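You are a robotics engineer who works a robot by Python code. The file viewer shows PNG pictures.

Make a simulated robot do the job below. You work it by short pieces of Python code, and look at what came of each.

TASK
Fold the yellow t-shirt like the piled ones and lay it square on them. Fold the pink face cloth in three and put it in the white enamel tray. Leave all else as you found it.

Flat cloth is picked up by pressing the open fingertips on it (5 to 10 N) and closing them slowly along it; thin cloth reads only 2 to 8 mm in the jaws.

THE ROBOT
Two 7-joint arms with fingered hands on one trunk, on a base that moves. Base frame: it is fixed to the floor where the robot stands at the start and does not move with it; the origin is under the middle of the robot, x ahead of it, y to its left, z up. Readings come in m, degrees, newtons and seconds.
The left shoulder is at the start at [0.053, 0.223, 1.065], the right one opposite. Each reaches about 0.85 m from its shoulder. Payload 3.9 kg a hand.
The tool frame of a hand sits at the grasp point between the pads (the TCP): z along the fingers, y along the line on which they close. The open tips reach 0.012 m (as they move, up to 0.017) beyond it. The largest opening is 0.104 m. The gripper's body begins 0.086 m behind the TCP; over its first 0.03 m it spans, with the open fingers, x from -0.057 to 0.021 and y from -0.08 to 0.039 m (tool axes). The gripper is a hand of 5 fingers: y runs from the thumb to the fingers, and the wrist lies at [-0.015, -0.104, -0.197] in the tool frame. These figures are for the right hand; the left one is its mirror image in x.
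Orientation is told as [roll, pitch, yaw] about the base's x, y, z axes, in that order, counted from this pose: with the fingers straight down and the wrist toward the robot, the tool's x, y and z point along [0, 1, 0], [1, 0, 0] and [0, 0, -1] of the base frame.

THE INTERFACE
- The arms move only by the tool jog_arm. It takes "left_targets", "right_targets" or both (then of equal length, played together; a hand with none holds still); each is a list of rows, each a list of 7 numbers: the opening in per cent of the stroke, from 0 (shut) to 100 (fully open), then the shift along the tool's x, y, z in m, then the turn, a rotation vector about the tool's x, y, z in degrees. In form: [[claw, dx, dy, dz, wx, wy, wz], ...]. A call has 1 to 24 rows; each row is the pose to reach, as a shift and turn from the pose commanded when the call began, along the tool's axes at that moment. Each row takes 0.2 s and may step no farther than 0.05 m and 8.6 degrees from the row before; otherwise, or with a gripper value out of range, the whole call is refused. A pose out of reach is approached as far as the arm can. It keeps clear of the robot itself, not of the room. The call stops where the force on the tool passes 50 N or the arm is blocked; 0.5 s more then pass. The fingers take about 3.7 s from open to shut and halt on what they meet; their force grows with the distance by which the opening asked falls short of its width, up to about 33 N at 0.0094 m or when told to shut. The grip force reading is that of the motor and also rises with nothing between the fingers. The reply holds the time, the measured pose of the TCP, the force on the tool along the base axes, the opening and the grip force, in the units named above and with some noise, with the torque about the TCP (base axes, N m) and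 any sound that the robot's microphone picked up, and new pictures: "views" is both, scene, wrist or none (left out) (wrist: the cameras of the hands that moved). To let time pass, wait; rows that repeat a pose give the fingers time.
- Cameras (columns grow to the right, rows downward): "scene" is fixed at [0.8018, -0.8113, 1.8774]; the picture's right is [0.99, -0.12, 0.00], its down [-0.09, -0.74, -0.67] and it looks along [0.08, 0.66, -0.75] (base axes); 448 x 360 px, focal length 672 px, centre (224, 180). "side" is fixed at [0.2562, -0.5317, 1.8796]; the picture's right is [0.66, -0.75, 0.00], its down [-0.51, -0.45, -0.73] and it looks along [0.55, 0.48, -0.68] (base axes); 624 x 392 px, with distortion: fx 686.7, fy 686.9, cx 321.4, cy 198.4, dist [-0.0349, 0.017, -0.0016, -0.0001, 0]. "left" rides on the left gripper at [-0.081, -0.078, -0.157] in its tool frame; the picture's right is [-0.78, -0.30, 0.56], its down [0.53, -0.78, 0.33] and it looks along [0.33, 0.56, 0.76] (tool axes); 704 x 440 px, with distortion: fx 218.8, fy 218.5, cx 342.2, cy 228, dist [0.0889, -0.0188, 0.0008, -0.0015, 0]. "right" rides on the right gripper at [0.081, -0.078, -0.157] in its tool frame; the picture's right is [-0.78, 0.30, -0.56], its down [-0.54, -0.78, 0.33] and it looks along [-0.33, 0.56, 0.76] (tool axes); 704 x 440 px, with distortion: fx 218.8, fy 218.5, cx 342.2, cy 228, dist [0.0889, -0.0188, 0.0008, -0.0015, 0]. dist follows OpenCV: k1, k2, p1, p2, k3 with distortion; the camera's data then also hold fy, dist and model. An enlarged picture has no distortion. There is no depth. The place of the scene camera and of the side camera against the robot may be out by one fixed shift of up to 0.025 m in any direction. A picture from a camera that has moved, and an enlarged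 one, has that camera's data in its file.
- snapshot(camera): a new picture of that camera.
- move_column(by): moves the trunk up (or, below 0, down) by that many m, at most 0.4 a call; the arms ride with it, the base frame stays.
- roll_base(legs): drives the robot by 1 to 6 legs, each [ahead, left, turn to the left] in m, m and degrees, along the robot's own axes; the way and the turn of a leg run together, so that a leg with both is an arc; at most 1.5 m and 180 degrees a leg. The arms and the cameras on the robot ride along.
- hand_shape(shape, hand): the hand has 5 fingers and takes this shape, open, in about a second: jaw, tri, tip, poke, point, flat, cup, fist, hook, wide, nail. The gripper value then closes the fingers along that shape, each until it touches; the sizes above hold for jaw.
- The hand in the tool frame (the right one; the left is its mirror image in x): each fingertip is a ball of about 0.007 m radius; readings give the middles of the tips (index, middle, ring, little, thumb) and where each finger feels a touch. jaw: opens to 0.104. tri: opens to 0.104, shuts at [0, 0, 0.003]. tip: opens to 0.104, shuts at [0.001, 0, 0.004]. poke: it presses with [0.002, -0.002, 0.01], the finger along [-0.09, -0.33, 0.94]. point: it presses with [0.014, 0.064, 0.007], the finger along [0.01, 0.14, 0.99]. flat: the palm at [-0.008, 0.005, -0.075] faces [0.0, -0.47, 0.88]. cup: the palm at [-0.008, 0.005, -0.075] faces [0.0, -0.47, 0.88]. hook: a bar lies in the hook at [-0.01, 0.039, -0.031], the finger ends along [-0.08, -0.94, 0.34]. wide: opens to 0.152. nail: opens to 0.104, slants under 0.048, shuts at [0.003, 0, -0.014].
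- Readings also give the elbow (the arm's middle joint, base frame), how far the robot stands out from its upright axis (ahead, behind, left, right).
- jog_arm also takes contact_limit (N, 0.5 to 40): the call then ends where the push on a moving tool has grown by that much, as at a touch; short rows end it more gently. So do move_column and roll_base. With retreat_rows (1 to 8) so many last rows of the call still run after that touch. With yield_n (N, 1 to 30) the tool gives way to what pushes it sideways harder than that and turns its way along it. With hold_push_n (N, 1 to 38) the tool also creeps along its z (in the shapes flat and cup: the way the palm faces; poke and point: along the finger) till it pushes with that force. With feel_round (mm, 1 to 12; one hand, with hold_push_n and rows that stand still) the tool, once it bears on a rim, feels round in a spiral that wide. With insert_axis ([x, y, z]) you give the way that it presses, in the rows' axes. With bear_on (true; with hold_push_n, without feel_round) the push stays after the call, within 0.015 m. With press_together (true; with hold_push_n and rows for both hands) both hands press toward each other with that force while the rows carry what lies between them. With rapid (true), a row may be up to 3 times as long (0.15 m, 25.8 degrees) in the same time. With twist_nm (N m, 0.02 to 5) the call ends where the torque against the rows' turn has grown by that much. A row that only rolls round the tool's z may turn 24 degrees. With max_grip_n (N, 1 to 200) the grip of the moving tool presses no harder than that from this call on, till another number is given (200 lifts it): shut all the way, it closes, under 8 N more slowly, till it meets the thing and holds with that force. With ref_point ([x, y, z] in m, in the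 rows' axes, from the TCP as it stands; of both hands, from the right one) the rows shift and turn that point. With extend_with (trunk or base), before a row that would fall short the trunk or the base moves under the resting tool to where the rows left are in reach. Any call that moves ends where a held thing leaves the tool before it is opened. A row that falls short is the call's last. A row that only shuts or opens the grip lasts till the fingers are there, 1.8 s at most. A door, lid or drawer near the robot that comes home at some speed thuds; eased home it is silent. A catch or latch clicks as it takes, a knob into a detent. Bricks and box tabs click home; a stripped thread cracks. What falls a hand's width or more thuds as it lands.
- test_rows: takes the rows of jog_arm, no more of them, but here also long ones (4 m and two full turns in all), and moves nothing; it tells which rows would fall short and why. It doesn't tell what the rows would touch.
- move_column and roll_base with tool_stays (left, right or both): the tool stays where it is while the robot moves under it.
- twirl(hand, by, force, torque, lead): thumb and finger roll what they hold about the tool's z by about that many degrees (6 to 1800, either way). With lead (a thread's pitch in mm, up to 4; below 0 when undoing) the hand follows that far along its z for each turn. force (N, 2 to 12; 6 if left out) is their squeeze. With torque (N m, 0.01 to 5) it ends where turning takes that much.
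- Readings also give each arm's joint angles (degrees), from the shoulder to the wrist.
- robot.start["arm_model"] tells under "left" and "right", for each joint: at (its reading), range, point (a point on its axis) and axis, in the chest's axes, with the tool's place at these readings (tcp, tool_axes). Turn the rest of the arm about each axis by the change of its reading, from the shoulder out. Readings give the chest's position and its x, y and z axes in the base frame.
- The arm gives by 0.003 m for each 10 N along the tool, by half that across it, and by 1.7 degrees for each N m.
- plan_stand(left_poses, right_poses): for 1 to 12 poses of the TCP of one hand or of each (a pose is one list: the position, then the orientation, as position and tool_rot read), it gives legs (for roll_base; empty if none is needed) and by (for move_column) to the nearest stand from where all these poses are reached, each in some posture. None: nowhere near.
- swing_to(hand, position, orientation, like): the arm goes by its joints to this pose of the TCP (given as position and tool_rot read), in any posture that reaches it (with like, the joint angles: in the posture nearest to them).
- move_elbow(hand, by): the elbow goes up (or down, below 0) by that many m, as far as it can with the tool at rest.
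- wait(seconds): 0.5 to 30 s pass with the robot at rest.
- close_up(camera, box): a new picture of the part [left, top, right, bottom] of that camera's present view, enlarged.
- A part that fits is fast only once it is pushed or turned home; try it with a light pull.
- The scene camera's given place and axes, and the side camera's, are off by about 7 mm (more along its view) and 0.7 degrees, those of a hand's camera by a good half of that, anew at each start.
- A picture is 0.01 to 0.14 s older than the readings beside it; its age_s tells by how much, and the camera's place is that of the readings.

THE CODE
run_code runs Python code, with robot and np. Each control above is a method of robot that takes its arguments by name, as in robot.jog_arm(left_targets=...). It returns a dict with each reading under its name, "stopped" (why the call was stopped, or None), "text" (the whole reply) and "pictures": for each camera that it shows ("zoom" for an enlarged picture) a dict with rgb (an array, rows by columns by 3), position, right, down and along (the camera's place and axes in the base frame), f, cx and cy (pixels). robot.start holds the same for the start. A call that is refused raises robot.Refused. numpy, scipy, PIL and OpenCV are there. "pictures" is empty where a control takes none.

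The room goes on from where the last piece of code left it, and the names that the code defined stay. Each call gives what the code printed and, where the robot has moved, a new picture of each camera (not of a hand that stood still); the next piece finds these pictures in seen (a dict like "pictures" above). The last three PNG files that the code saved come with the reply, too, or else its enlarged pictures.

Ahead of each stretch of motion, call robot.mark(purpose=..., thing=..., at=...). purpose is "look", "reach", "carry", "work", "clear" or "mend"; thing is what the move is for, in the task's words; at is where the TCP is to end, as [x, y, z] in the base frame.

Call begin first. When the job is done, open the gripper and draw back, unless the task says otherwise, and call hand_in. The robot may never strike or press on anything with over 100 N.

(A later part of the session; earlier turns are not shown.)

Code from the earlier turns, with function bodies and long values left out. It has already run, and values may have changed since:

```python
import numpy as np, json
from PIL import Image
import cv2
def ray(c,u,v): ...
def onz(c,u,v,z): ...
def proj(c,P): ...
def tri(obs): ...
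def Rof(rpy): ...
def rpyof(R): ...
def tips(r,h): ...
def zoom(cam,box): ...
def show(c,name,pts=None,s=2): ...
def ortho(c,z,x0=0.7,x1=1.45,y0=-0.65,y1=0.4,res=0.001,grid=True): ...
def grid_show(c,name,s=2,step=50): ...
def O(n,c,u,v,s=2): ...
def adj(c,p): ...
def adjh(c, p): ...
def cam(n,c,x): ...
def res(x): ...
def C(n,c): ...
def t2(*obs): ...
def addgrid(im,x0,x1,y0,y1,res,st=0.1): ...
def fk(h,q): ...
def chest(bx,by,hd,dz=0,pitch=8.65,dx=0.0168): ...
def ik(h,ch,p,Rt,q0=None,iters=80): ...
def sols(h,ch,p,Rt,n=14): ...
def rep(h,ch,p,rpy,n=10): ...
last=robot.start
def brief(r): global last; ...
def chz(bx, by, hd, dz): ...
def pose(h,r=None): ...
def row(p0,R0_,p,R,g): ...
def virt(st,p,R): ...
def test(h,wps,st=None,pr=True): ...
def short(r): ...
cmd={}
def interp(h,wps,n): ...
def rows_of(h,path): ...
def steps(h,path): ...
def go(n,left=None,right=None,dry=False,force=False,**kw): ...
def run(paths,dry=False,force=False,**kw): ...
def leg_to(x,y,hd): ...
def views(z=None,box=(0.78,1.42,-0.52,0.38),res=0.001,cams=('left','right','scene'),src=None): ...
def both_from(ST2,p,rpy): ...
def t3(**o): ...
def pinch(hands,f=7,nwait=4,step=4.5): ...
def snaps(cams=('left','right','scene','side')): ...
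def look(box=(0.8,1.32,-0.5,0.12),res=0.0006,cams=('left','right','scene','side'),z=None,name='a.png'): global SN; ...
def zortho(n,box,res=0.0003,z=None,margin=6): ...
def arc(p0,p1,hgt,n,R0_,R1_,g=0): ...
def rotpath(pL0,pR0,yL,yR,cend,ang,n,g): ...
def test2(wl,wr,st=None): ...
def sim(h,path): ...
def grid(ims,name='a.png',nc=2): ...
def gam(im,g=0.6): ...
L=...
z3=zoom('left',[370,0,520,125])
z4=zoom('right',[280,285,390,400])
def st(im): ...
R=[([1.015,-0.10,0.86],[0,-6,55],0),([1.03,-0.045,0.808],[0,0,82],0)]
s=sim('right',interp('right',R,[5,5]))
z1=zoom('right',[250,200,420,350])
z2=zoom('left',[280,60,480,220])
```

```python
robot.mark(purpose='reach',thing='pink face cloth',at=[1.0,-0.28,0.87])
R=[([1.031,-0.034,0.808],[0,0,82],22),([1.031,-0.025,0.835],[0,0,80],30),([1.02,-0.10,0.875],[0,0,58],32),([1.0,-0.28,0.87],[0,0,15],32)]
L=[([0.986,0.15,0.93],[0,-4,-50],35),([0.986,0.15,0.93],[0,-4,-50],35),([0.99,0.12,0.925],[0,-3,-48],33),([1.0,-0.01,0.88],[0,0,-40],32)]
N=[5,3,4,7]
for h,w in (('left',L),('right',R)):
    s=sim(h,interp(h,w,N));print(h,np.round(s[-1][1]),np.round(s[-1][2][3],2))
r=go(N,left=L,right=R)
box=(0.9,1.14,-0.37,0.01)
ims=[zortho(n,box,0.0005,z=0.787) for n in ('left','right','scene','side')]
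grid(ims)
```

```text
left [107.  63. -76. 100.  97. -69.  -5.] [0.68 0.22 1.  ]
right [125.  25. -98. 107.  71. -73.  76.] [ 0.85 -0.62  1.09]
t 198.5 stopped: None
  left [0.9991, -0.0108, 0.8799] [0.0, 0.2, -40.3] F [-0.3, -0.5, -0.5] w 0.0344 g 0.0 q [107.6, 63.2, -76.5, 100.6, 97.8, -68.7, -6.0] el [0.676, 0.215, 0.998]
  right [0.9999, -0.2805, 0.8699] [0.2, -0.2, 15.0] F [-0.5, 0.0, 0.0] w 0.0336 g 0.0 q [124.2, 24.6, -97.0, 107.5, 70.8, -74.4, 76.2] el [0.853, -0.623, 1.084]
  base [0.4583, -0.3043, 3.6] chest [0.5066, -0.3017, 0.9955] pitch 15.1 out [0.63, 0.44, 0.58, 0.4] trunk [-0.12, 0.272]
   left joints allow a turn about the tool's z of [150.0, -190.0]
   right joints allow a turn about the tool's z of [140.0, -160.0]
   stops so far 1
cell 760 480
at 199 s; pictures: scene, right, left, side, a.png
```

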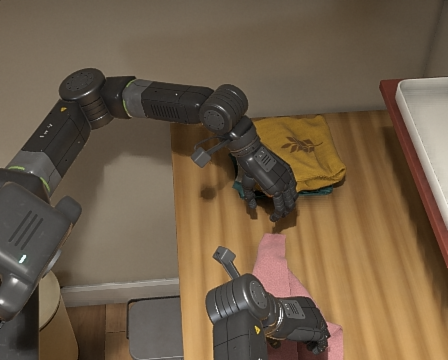

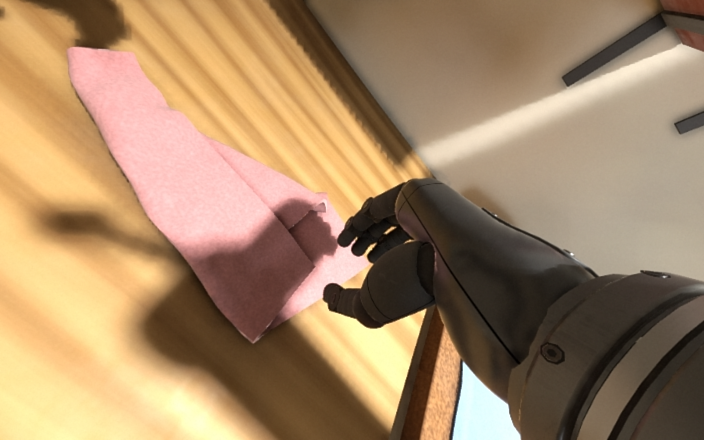

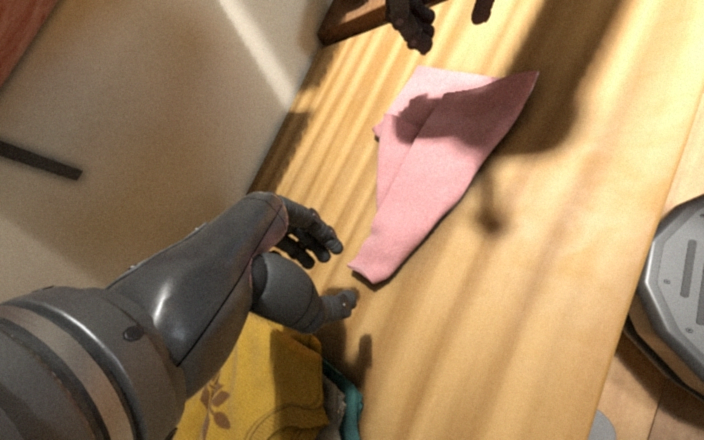

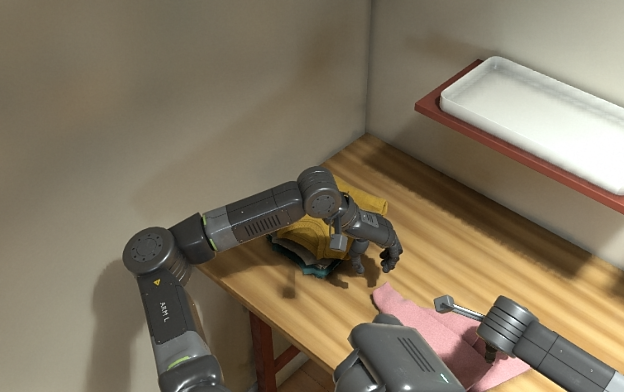

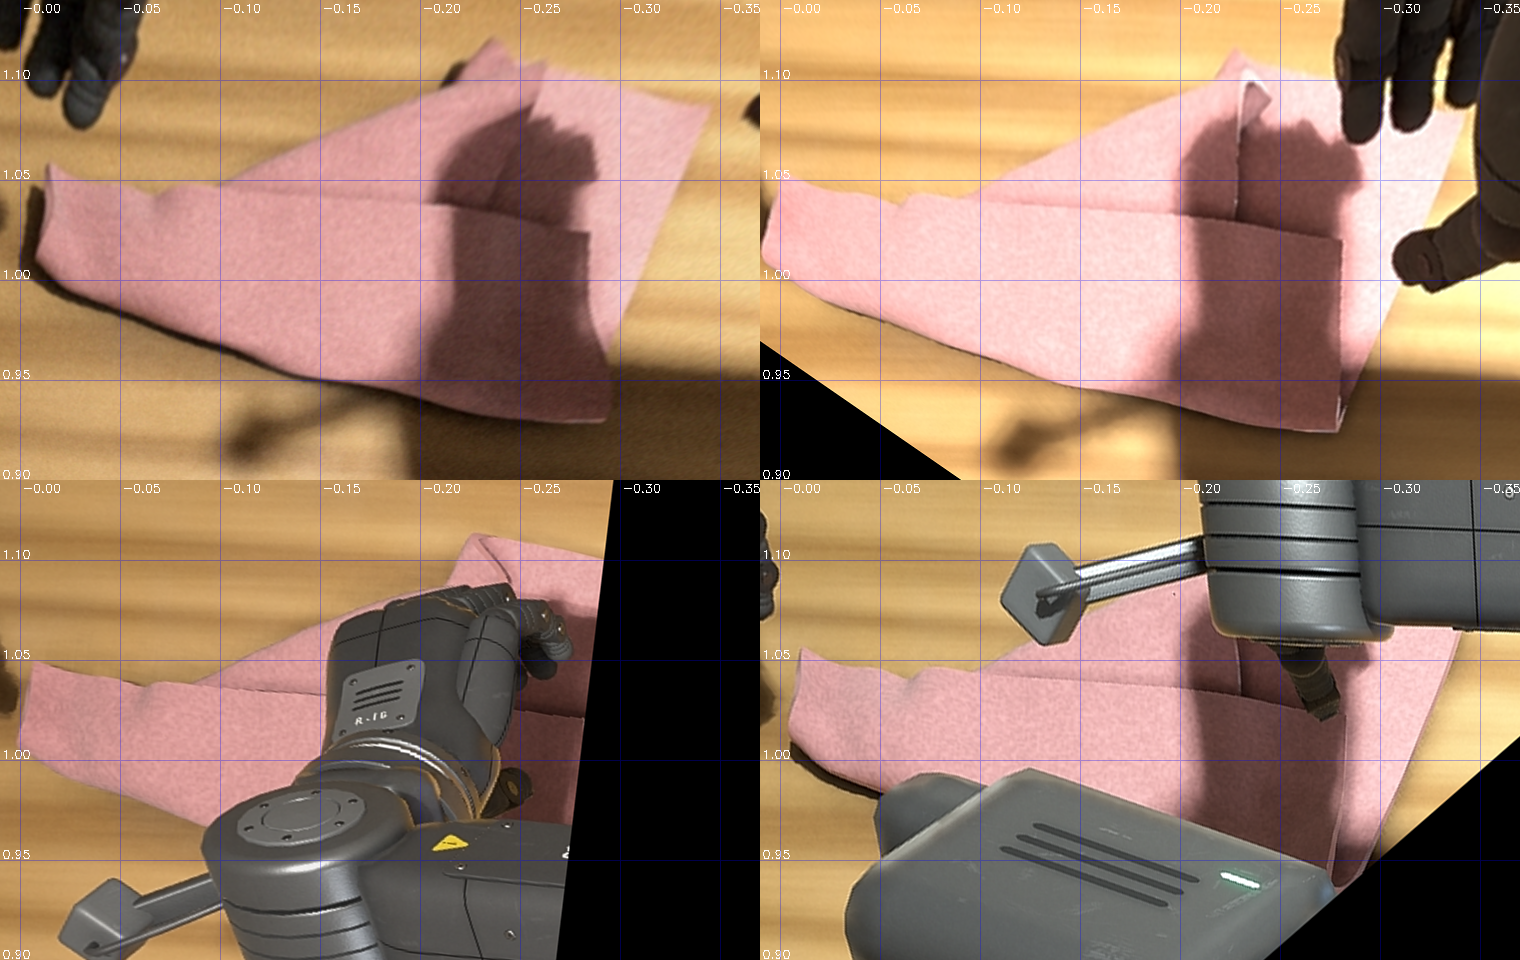

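```python
a1=zoom('left',[335,225,425,295]);a2=zoom('right',[55,35,185,130]);a3=zoom('side',[365,275,425,320]);d1=zoom('right',[235,215,365,350])
grid([a1['rgb'],a2['rgb'],a3['rgb'],gam(d1['rgb'],0.8)])
```

```text
cell 704 442
at 199 s; pictures: a.png
```

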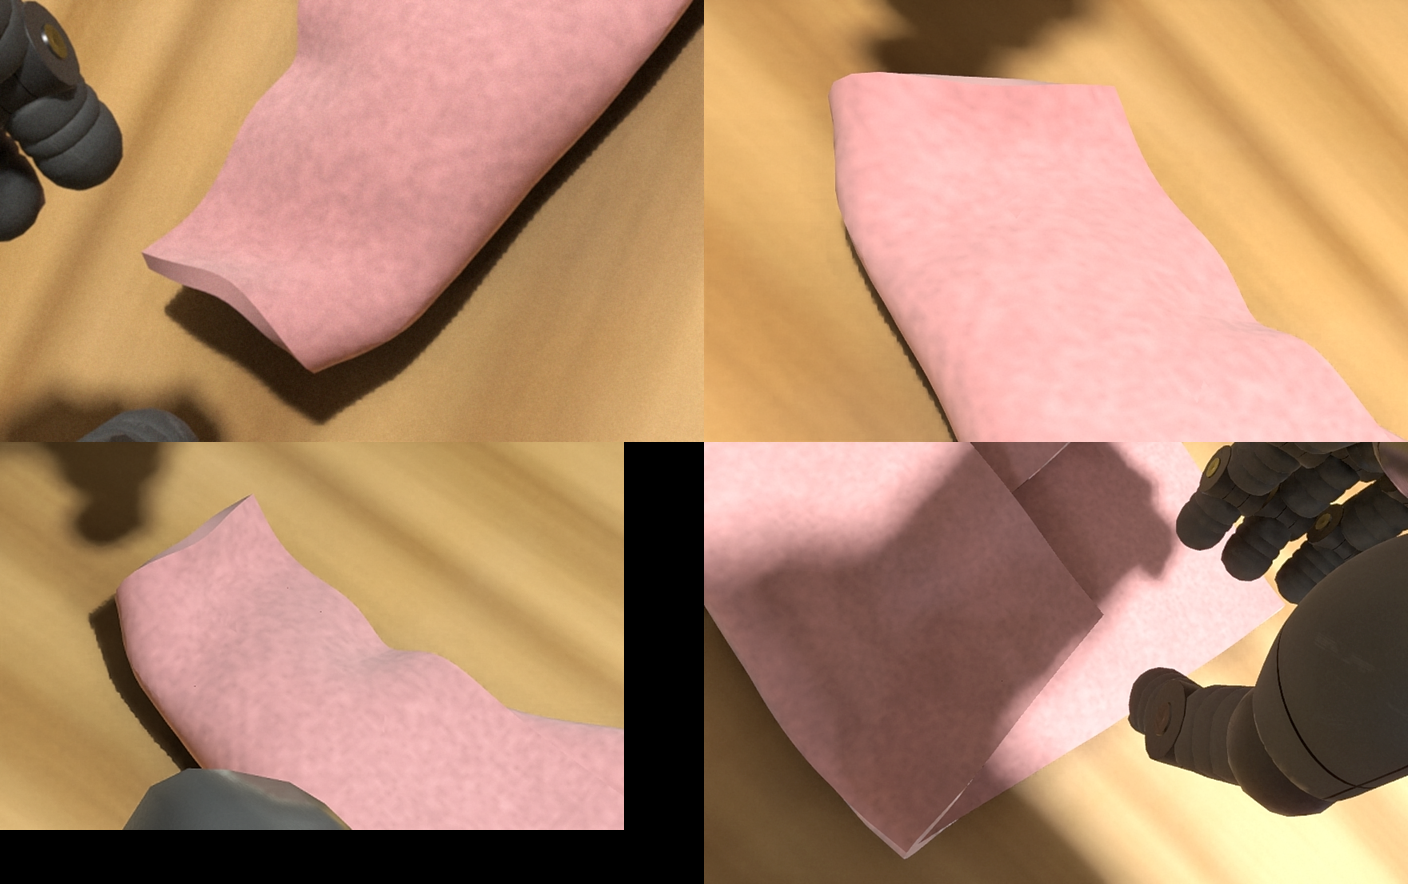

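```python
print('A',t2(('left',a1,143,252,1),('right',a2,412,86,1),('side',a3,251,53,1)))
print('fold',t2(('left',a1,315,370,1),('right',a2,137,80,1),('side',a3,120,148,1)))
d2=zoom('left',[400,55,545,150]);Image.fromarray(gam(d2['rgb'],0.8)).save('a.png')
c=C('right',d1)
for z in (0.785,0.79): print(z,onz(c,398,173,z),onz(c,202,412,z),onz(c,310,48,z))
```

```text
A (array([ 1.0459, -0.0164,  0.8032]), [0.002, 0.0015, 0.0015])
fold (array([ 1.002 , -0.0106,  0.8047]), [0.001, 0.0016, 0.0023])
0.785 [ 1.02090269 -0.28097696  0.785     ] [ 0.92542616 -0.27820667  0.785     ] [ 1.03205343 -0.22670909  0.785     ]
0.79 [ 1.01839231 -0.27970841  0.79      ] [ 0.92492175 -0.27699633  0.79      ] [ 1.02930877 -0.22658072  0.79      ]
at 199 s; pictures: a.png
```

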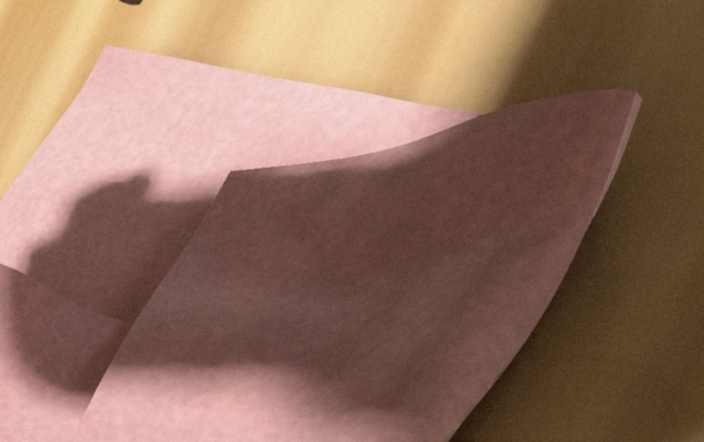

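```python
robot.mark(purpose='reach',thing='pink face cloth',at=[1.035,-0.038,0.80])
L=[([1.032,-0.036,0.83],[0,4,-17],26),([1.035,-0.038,0.803],[0,5,-15],26)]
R=[([0.994,-0.257,0.83],[0,0,6],34),([0.9935,-0.256,0.802],[0,0,4],34)]
r=go([5,3],left=L,right=R)
if r:
    print(tips(last,'left'));print(tips(last,'right'))
    a1=zoom('left',[290,215,410,320]);d1=zoom('right',[280,210,400,320])
    grid([gam(a1['rgb'],0.8),gam(d1['rgb'],0.8)])
```

```text
t 200.7 stopped: None
  left [1.036, -0.037, 0.803] [-0.1, 4.7, -14.8] F [-0.2, -0.4, -0.3] w 0.0275 g 0.1 q [103.2, 54.6, -83.2, 101.3, 74.0, -67.1, 30.8] el [0.719, 0.19, 0.982]
  right [0.993, -0.2566, 0.8017] [-0.3, -0.1, 3.8] F [0.0, 0.3, 0.2] w 0.0349 g 0.0 q [118.7, 16.2, -102.4, 106.1, 62.6, -79.3, 94.7] el [0.872, -0.576, 1.058]
  base [0.4583, -0.3043, 3.6] chest [0.5069, -0.3014, 0.9957] pitch 15.1 out [0.66, 0.44, 0.55, 0.36] trunk [-0.12, 0.272]
   left joints allow a turn about the tool's z of [120.0, -170.0]
   right joints allow a turn about the tool's z of [120.0, -210.0]
   stops so far 1
[[ 1.05466945 -0.04845662  0.79697194]
 [ 1.05831541 -0.0315263   0.7970074 ]
 [ 1.06230036 -0.01550505  0.80141306]
 [ 1.06993081 -0.00126144  0.8127173 ]
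 [ 1.01630674 -0.03107767  0.80197941]]
[[ 1.01724297 -0.24879667  0.79781071]
 [ 1.01769171 -0.26610685  0.79750007]
 [ 1.01960871 -0.28299733  0.80129042]
 [ 1.02245871 -0.2975738   0.81407104]
 [ 0.9679617  -0.25827931  0.79855624]]
cell 704 442
at 201 s; pictures: scene, right, left, side, a.png
```

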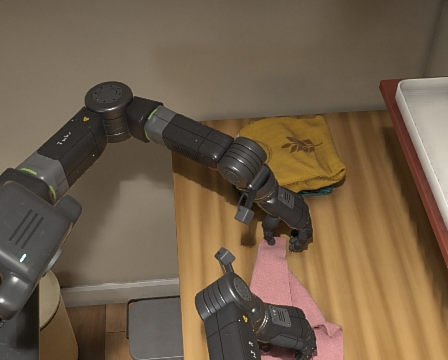

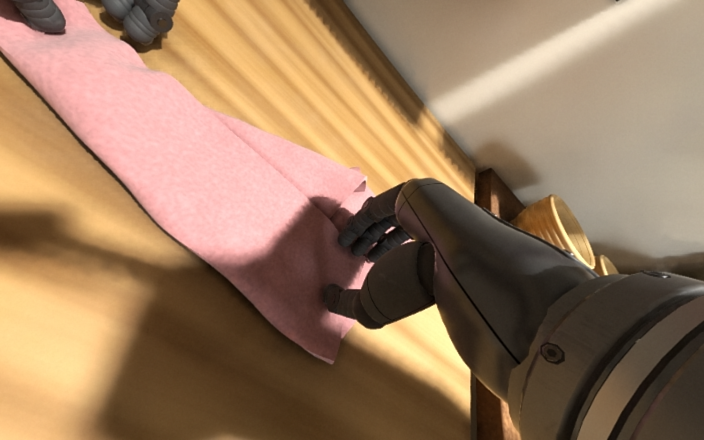

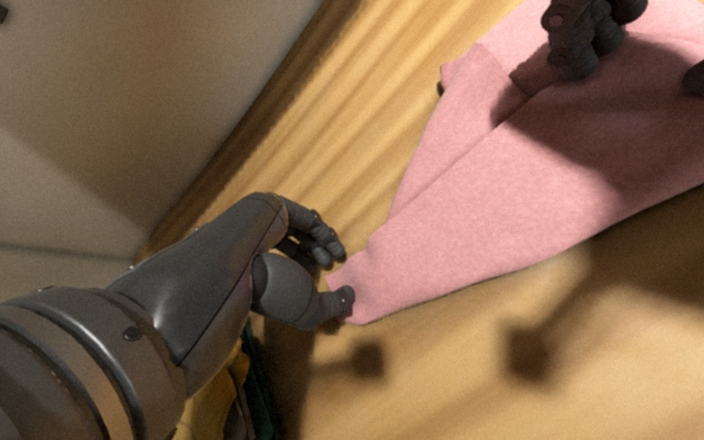

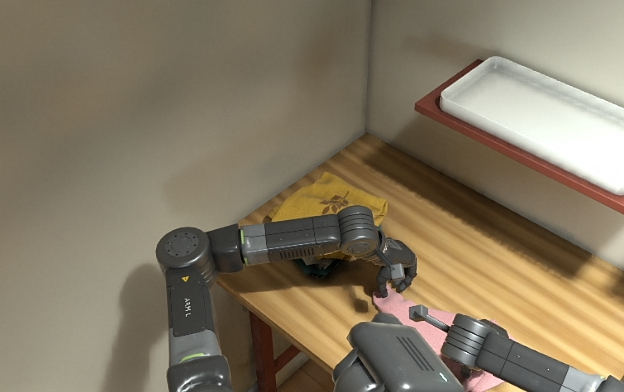

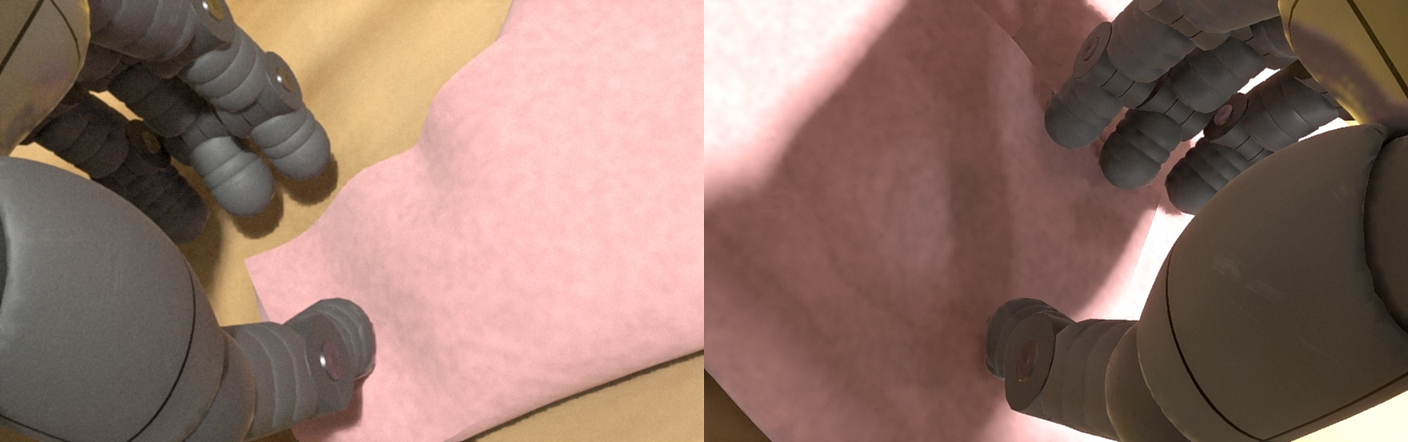

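```python
def mark_pts(n,z,pts):
    c=C(n,z);im=gam(z['rgb'],0.6).copy()
    for uv in proj(c,np.array(pts)): cv2.circle(im,(int(uv[0]),int(uv[1])),4,(0,255,0),-1)
    return im
T=tips(last,'right').copy();T[:,2]=0.786
T2=tips(last,'left').copy();T2[:,2]=0.783
e1=zoom('left',[480,0,640,110])
grid([mark_pts('right',d1,T),mark_pts('left',e1,T),mark_pts('left',a1,T2)])
```

```text
cell 704 442
at 201 s; pictures: a.png
```

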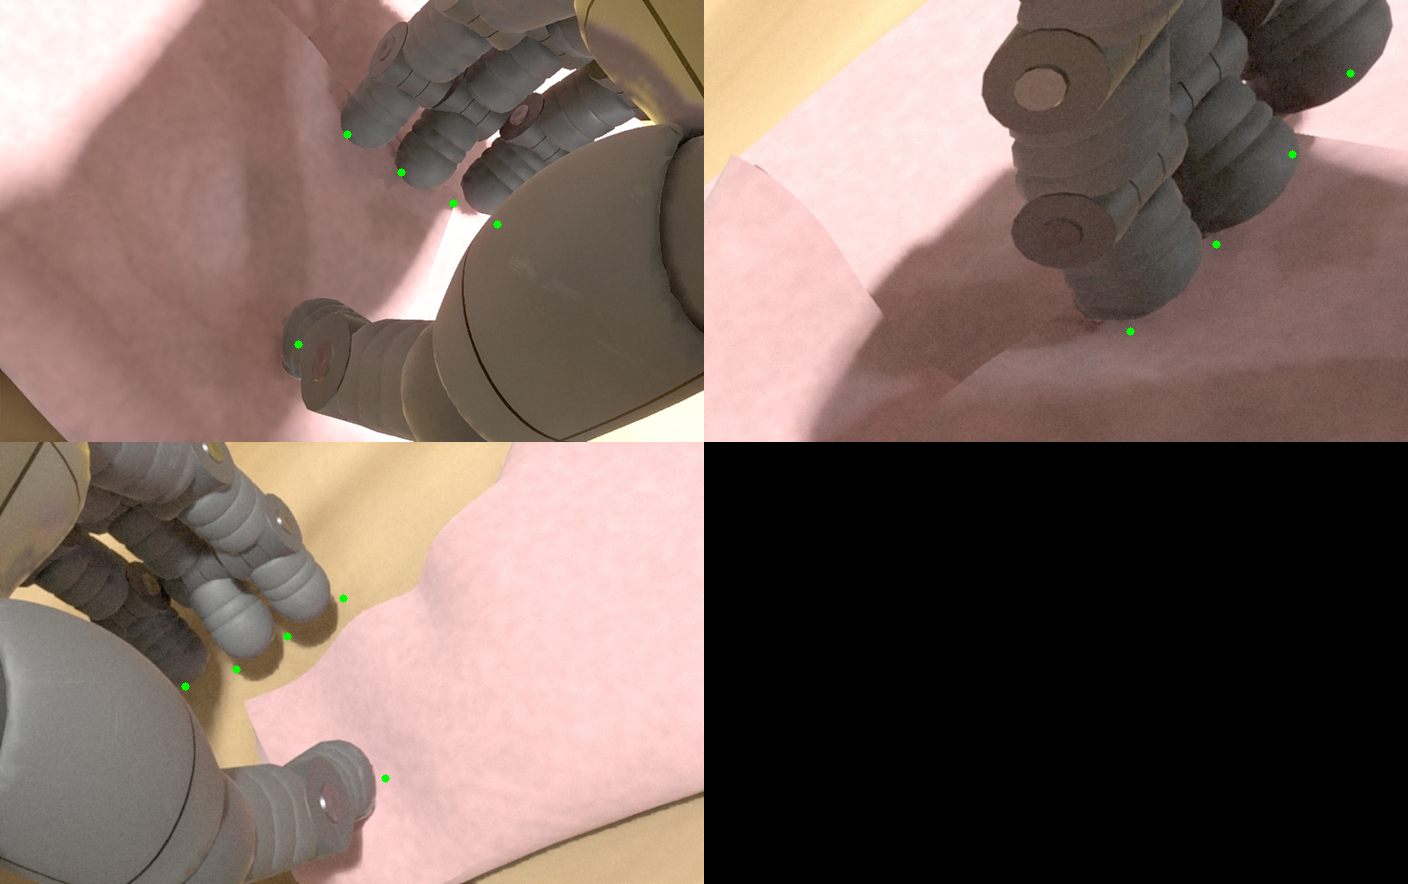

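```python
def pinch2(hands,f=7,nwait=4,step=4.5,off={}):
    g0=max(cmd[h] for h in hands);n=int(np.ceil(g0/step));a={}
    for h in hands:
        gs=[cmd[h]]*nwait+list(np.linspace(cmd[h],0,n+1)[1:])+[0]
        o=off.get(h,(0,0,0))
        a[h+'_targets']=[[float(g),*o,0,0,0] for g in gs]
    r=robot.jog_arm(**a,hold_push_n=f)
    for h in hands: cmd[h]=0
    brief(r)
    for h in hands: print(h,r[h+'_fingertips'])
    return r
r=pinch2(['left','right'],f=6.5,nwait=4,off={'right':(0,-0.003,0)})
a1=zoom('left',[290,215,410,320]);d1=zoom('right',[280,210,400,320]);e1=zoom('left',[450,0,680,140]);e2=zoom('right',[0,0,180,110])
grid([gam(z['rgb'],0.8) for z in (a1,d1,e2,e1)])
```

```text
t 205.0 stopped: None
  left [1.0356, -0.0372, 0.793] [0.0, 4.3, -14.8] F [0.7, 1.4, 7.7] w 0.005 g 32.7 q [101.8, 54.8, -83.4, 101.5, 72.7, -65.6, 31.2] el [0.718, 0.19, 0.977]
  right [0.991, -0.2566, 0.7954] [-0.1, -0.3, 3.8] F [0.7, -2.7, 8.7] w 0.0061 g 32.9 q [117.8, 16.1, -102.7, 106.4, 61.4, -79.1, 95.5] el [0.873, -0.576, 1.053]
  base [0.4583, -0.3042, 3.6] chest [0.5053, -0.3021, 0.9959] pitch 15.0 out [0.65, 0.44, 0.55, 0.36] trunk [-0.12, 0.272]
   left_mean force [-0.4, -0.41, 5.36]
   left_touch [[-0.0086, 0.0135, 0.0118], None, None, None, None]
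   right_mean force [0.69, 0.21, 5.68]
   left joints allow a turn about the tool's z of [120.0, -170.0]
   right joints allow a turn about the tool's z of [120.0, -220.0]
   stops so far 1
left [[-0.0126, 0.0122, 0.0051], [0.0094, 0.0089, 0.004], [0.0268, 0.0069, -0.0012], [0.043, 0.0087, -0.0123], [-0.0038, -0.0022, -0.0006]]
right [[0.0072, 0.0122, 0.0043], [-0.0109, 0.0094, 0.0027], [-0.0269, 0.0062, 0.0003], [-0.0416, 0.0082, -0.0121], [0.0037, -0.0042, 0.0004]]
cell 704 442
at 205 s; pictures: scene, right, left, side, a.png
```

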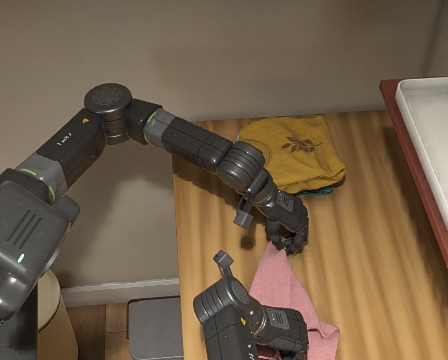

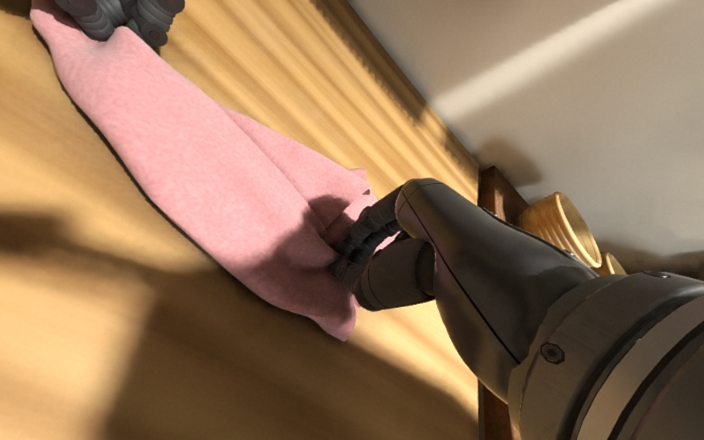

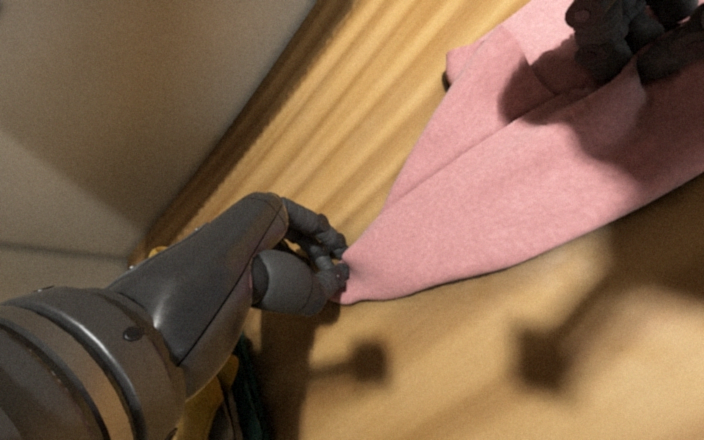

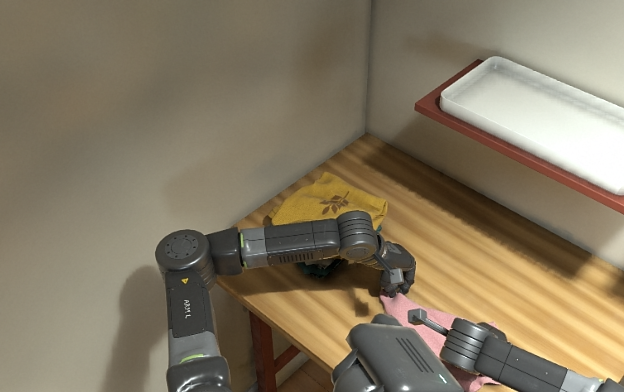

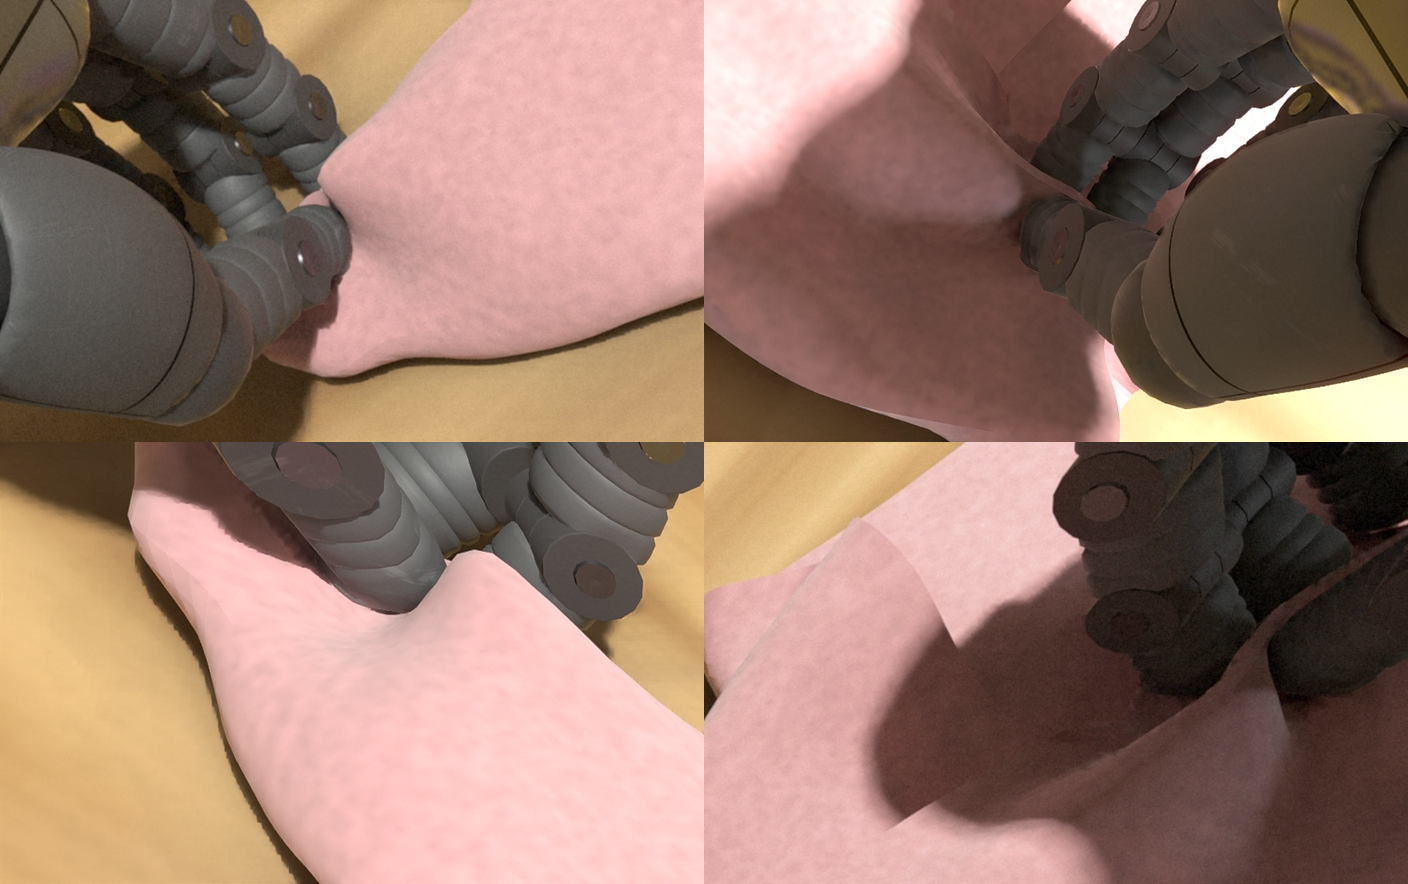

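```python
robot.mark(purpose='work',thing='pink face cloth',at=[1.08,-0.047,1.075])
L=[([1.035,-0.039,0.83],[0,3,-14],0),([1.045,-0.044,0.95],[0,-8,-12],0),([1.08,-0.047,1.075],[0,-20,-10],0)]
R=[([1.0,-0.260,0.83],[0,0,4],0),([1.04,-0.268,0.95],[0,-8,7],0),([1.08,-0.272,1.075],[0,-20,10],0)]
N=[3,6,8]
for h,w in (('left',L),('right',R)):
    s=sim(h,interp(h,w,N));print(h,np.round(s[-1][1]),np.round(s[-1][2][3],2))
r=go(N,left=L,right=R)
```

```text
left [123.  49. -71.  93.  74. -73.  33.] [0.73 0.17 1.06]
right [137.  20. -90.  88.  69. -76.  66.] [ 0.83 -0.6   1.16]
t 209.0 stopped: None
  left [1.0816, -0.0476, 1.0707] [0.2, -19.3, -10.3] F [-0.5, 0.5, -0.8] w 0.0023 g 33.3 q [122.9, 48.7, -71.0, 92.9, 74.1, -73.6, 32.1] el [0.731, 0.169, 1.064]
  right [1.0818, -0.2714, 1.0707] [0.1, -19.8, 10.1] F [0.2, 0.8, 0.2] w 0.0015 g 32.8 q [136.6, 19.7, -89.1, 88.6, 68.4, -76.7, 66.5] el [0.829, -0.598, 1.152]
  base [0.4583, -0.3043, 3.6] chest [0.5069, -0.3018, 0.9958] pitch 15.1 out [0.68, 0.44, 0.53, 0.38] trunk [-0.12, 0.272]
   left joints allow a turn about the tool's z of [100.0, -140.0]
   right joints allow a turn about the tool's z of [90.0, -110.0]
   stops so far 1
at 209 s; pictures: scene, right, left, side
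```

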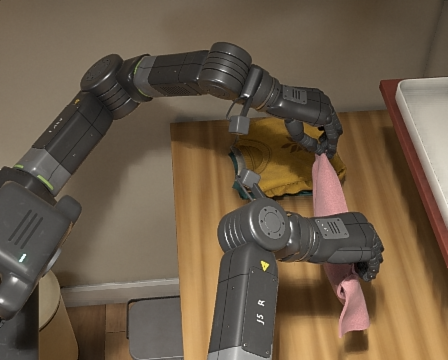

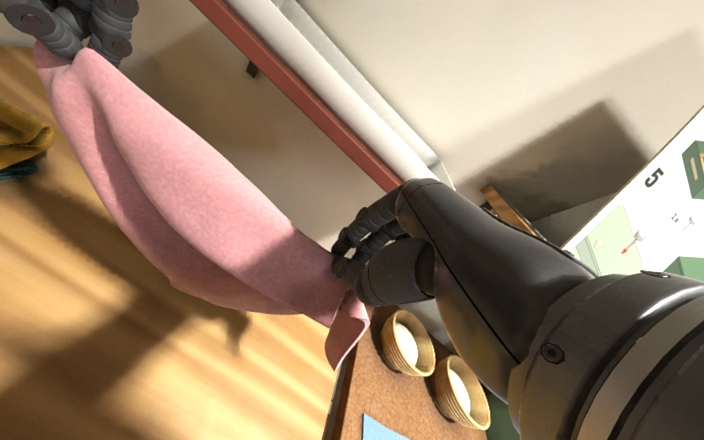

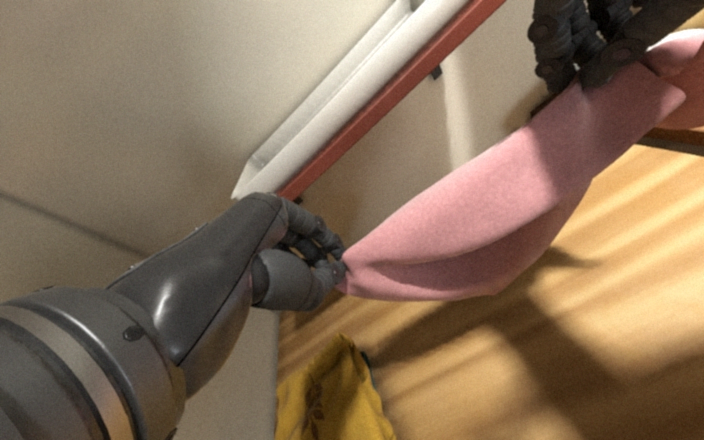

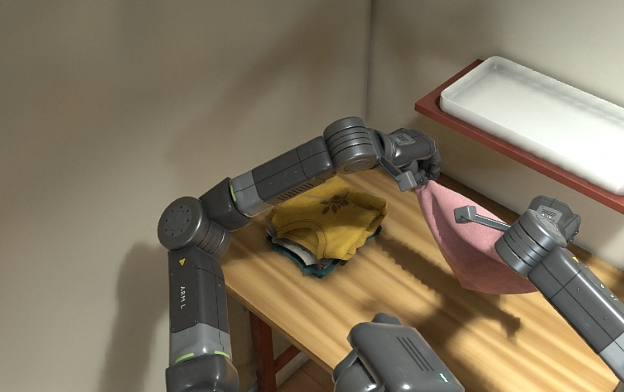

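```python
Z={'scene':zoom('scene',[290,140,400,345]),'left':zoom('left',[500,0,704,190]),'side':zoom('side',[400,160,600,310]),'right':zoom('right',[260,220,420,380])}
grid([gam(Z[k]['rgb'],0.8) for k in ('scene','left','side','right')])
z=zoom('scene',[320,255,400,345]);Image.fromarray(gam(z['rgb'],0.8)).resize((896,720),Image.LANCZOS).save('b.png')
print(last['right_fingertips'],last['left_fingertips'])
```

```text
cell 704 442
[[0.0084, 0.0107, 0.0051], [-0.011, 0.0086, 0.003], [-0.0279, 0.0029, -0.0002], [-0.0431, 0.0051, -0.0121], [0.0037, -0.0024, 0.0009]] [[-0.0082, 0.0129, 0.0053], [0.0116, 0.005, 0.0022], [0.0268, 0.0037, -0.0001], [0.0426, 0.0054, -0.0121], [-0.002, 0.0009, -0.0004]]
at 211 s; pictures: a.png, b.png
```

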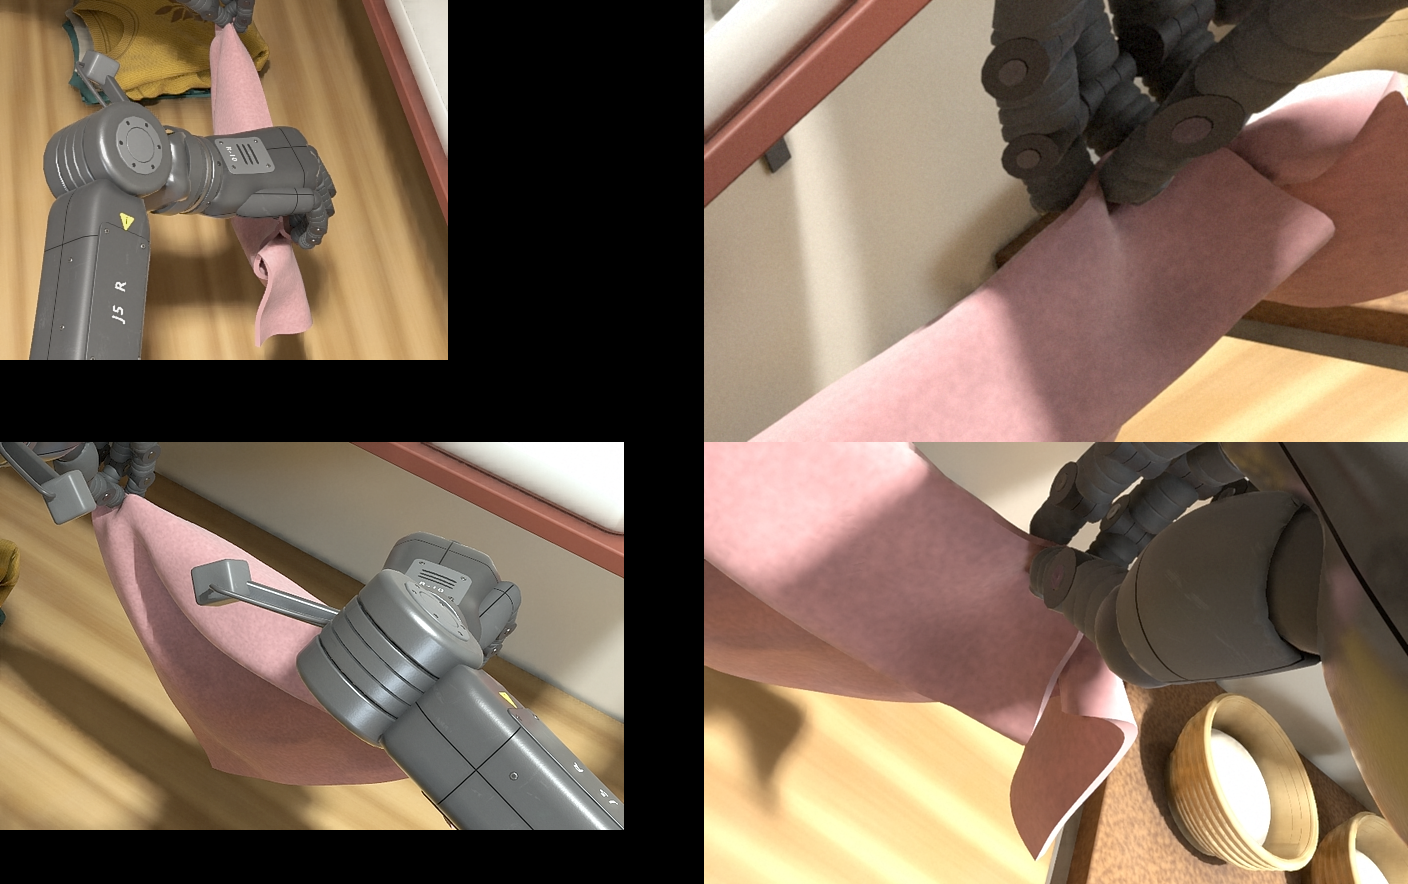

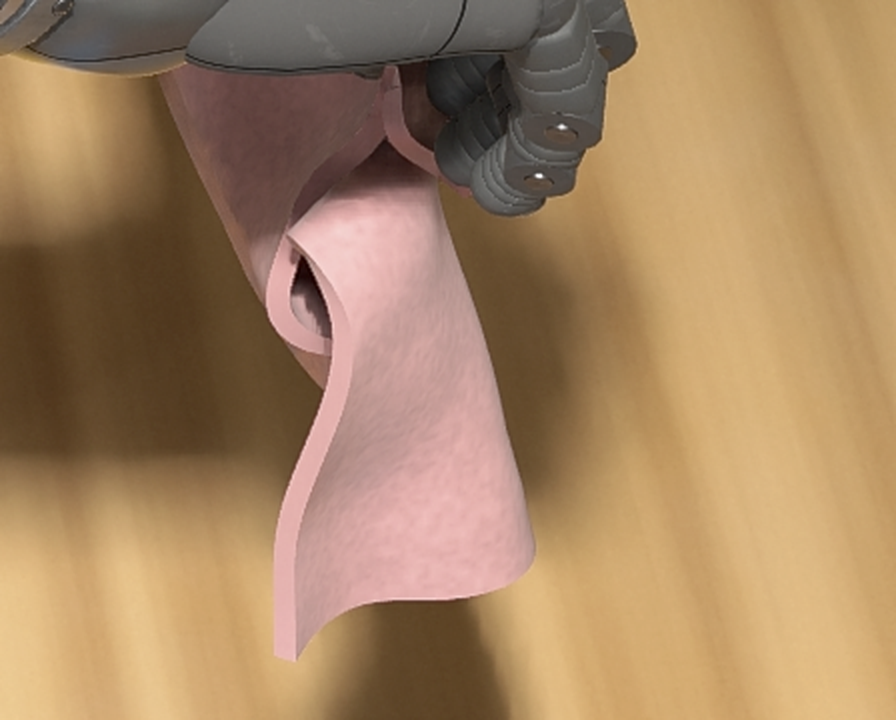

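```python
SN=snaps()
zb1=zoom('right',[120,230,260,330]);zb2=zoom('left',[440,230,580,320])
grid([gam(zb1['rgb'],0.8),gam(zb2['rgb'],0.8)])
print('C',t2(('right',Z['right'],331,418,1),('scene',Z['scene'],259,346,1)))
print('B',t2(('side',Z['side'],212,326,1),('right',SN['right'],172,285,1),('left',SN['left'],497,293,1)))
grid([SN['right']['rgb'],SN['left']['rgb']],'b.png')
```

```text
cell 704 442
C (array([ 1.056 , -0.3432,  0.972 ]), [0.0017, 0.0017])
B (array([ 1.1002, -0.1536,  0.8455]), [0.0017, 0.0027, 0.0016])
cell 704 440
at 211 s; pictures: a.png, b.png
```

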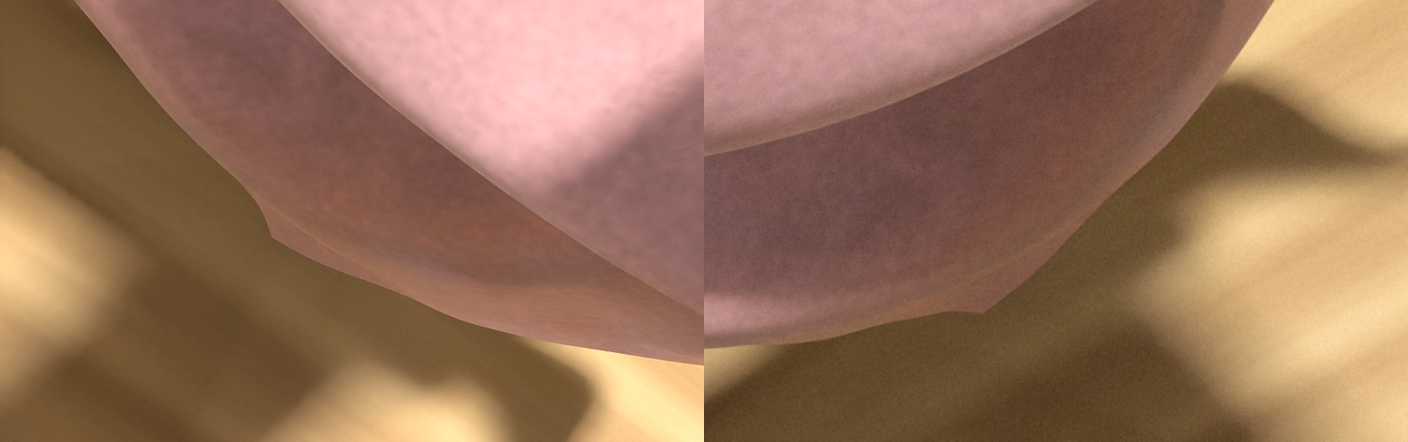

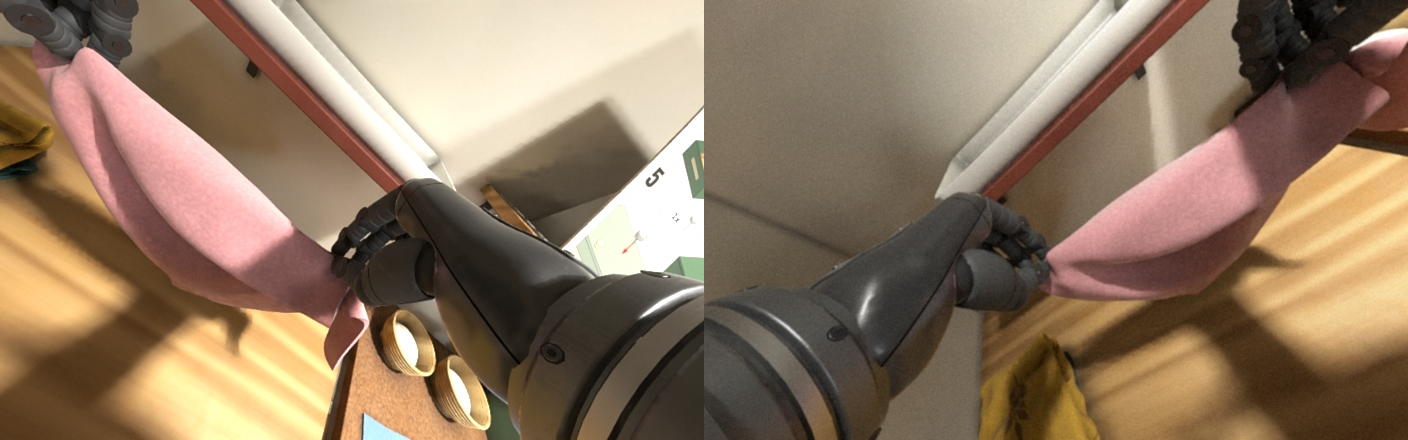

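```python
def pair(mid,z,ang,pit,half=0.1125,yl=-10,yr=10,g=0,dzl=0):
    d=np.array([-np.sin(np.radians(ang)),np.cos(np.radians(ang))])*half
    return ([mid[0]+d[0],mid[1]+d[1],z+dzl],[0,pit,ang+yl],g),([mid[0]-d[0],mid[1]-d[1],z],[0,pit,ang+yr],g)
W=[pair((0.90,-0.09),1.025,-25,-20),pair((0.955,-0.112),0.96,-27,-15),pair((1.105,-0.18),0.812,-28,0)]
L=[w[0] for w in W];R=[w[1] for w in W];N=[10,5,9]
for h,w in (('left',L),('right',R)):
    s=sim(h,interp(h,w,N));print(h)
    for x in s[3::4]: print('  ',round(float(x[0]),4),np.round(x[1]),np.round(x[2][3],2),np.round(x[2][5],2))
go(N,left=L,right=R,dry=True)
```

```text
left
   0.0 [121.  65. -65. 106.  88. -72.  21.] [0.66 0.22 1.03] [0.84 0.06 1.21]
   0.0 [116.  75. -63. 110. 101. -68.   7.] [0.61 0.24 1.01] [0.82 0.11 1.19]
   0.0 [112.  75. -65. 108. 105. -65.  -2.] [0.61 0.24 1.01] [0.84 0.11 1.16]
   0.0 [108.  65. -70. 101.  98. -62.  -4.] [0.67 0.22 1.  ] [0.91 0.08 1.11]
   0.0 [105.  51. -75.  87.  93. -61.  -6.] [0.73 0.18 0.99] [0.99 0.04 1.07]
   0.0 [102.  33. -79.  62.  92. -61. -15.] [0.8  0.1  0.97] [ 1.08 -0.    1.01]
right
   0.0 [145.   9. -86. 104.  75. -98.  95.] [ 0.81 -0.54  1.2 ] [ 0.77 -0.24  1.21]
   0.0 [ 150.   -3.  -84.  104.   83. -110.  114.] [ 0.79 -0.47  1.22] [ 0.7  -0.18  1.19]
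   0.0 [ 147.   -6.  -87.  104.   85. -111.  121.] [ 0.79 -0.45  1.2 ] [ 0.71 -0.17  1.16]
   0.0 [ 139.   -0.  -95.  105.   79. -105.  120.] [ 0.83 -0.48  1.17] [ 0.77 -0.19  1.11]
   0.0 [ 130.    6. -101.  102.   73.  -95.  114.] [ 0.86 -0.52  1.12] [ 0.85 -0.22  1.07]
   0.0 [ 121.   12. -106.   91.   69.  -84.  103.] [ 0.87 -0.55  1.07] [ 0.95 -0.26  1.01]
steps {'left': (np.float64(0.0307), np.float64(2.48)), 'right': (np.float64(0.0455), np.float64(2.51))}
right hand would fall short: row 6, 7, 8, 9, 10, 11 (row 6: the arm would meet the robot's body; short by 0.016 m and 2.0 degrees; another posture of the arm reaches the last pose; with extend_with the robot looks for a place from which the rows are in reach)
at 211 s; pictures: scene, side
```

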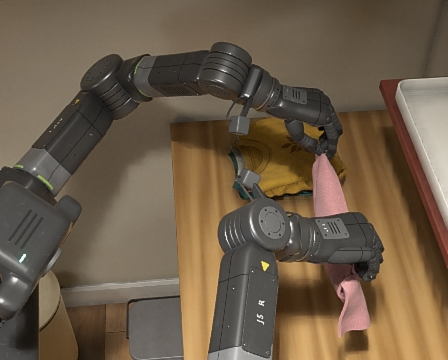

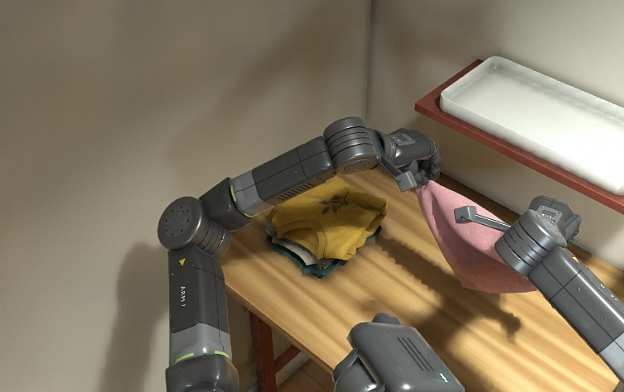

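```python
W=[pair((0.945,-0.11),1.025,-18,-16,yr=20),pair((1.0,-0.128),0.96,-20,-12,yr=20),pair((1.15,-0.185),0.812,-21,0,yr=16)]
L=[w[0] for w in W];R=[w[1] for w in W];N=[9,5,9]
robot.mark(purpose='mend',thing='pink face cloth',at=L[-1][0])
r=go(N,left=L,right=R)
if r:
    look(box=(0.86,1.26,-0.40,0.06),res=0.0007)
```

```text
t 215.8 stopped: None
  left [1.1909, -0.0812, 0.8125] [0.0, -0.4, -30.7] F [-1.1, -0.8, -1.0] w 0.0008 g 33.0 q [102.4, 28.2, -78.2, 54.2, 88.0, -60.2, -10.2] el [0.818, 0.078, 0.977]
  right [1.1082, -0.2908, 0.8117] [-0.1, 0.3, -4.8] F [0.5, 0.8, 0.1] w 0.0015 g 33.1 q [118.0, 15.1, -104.2, 83.0, 66.9, -73.1, 82.2] el [0.874, -0.57, 1.054]
  base [0.4583, -0.3042, 3.6] chest [0.5075, -0.3019, 0.9956] pitch 15.2 out [0.8, 0.44, 0.43, 0.36] trunk [-0.12, 0.272]
   left joints allow a turn about the tool's z of [30.0, -100.0]
   right joints allow a turn about the tool's z of [80.0, -120.0]
   stops so far 1
at 216 s; pictures: scene, right, left, side, a.png
```

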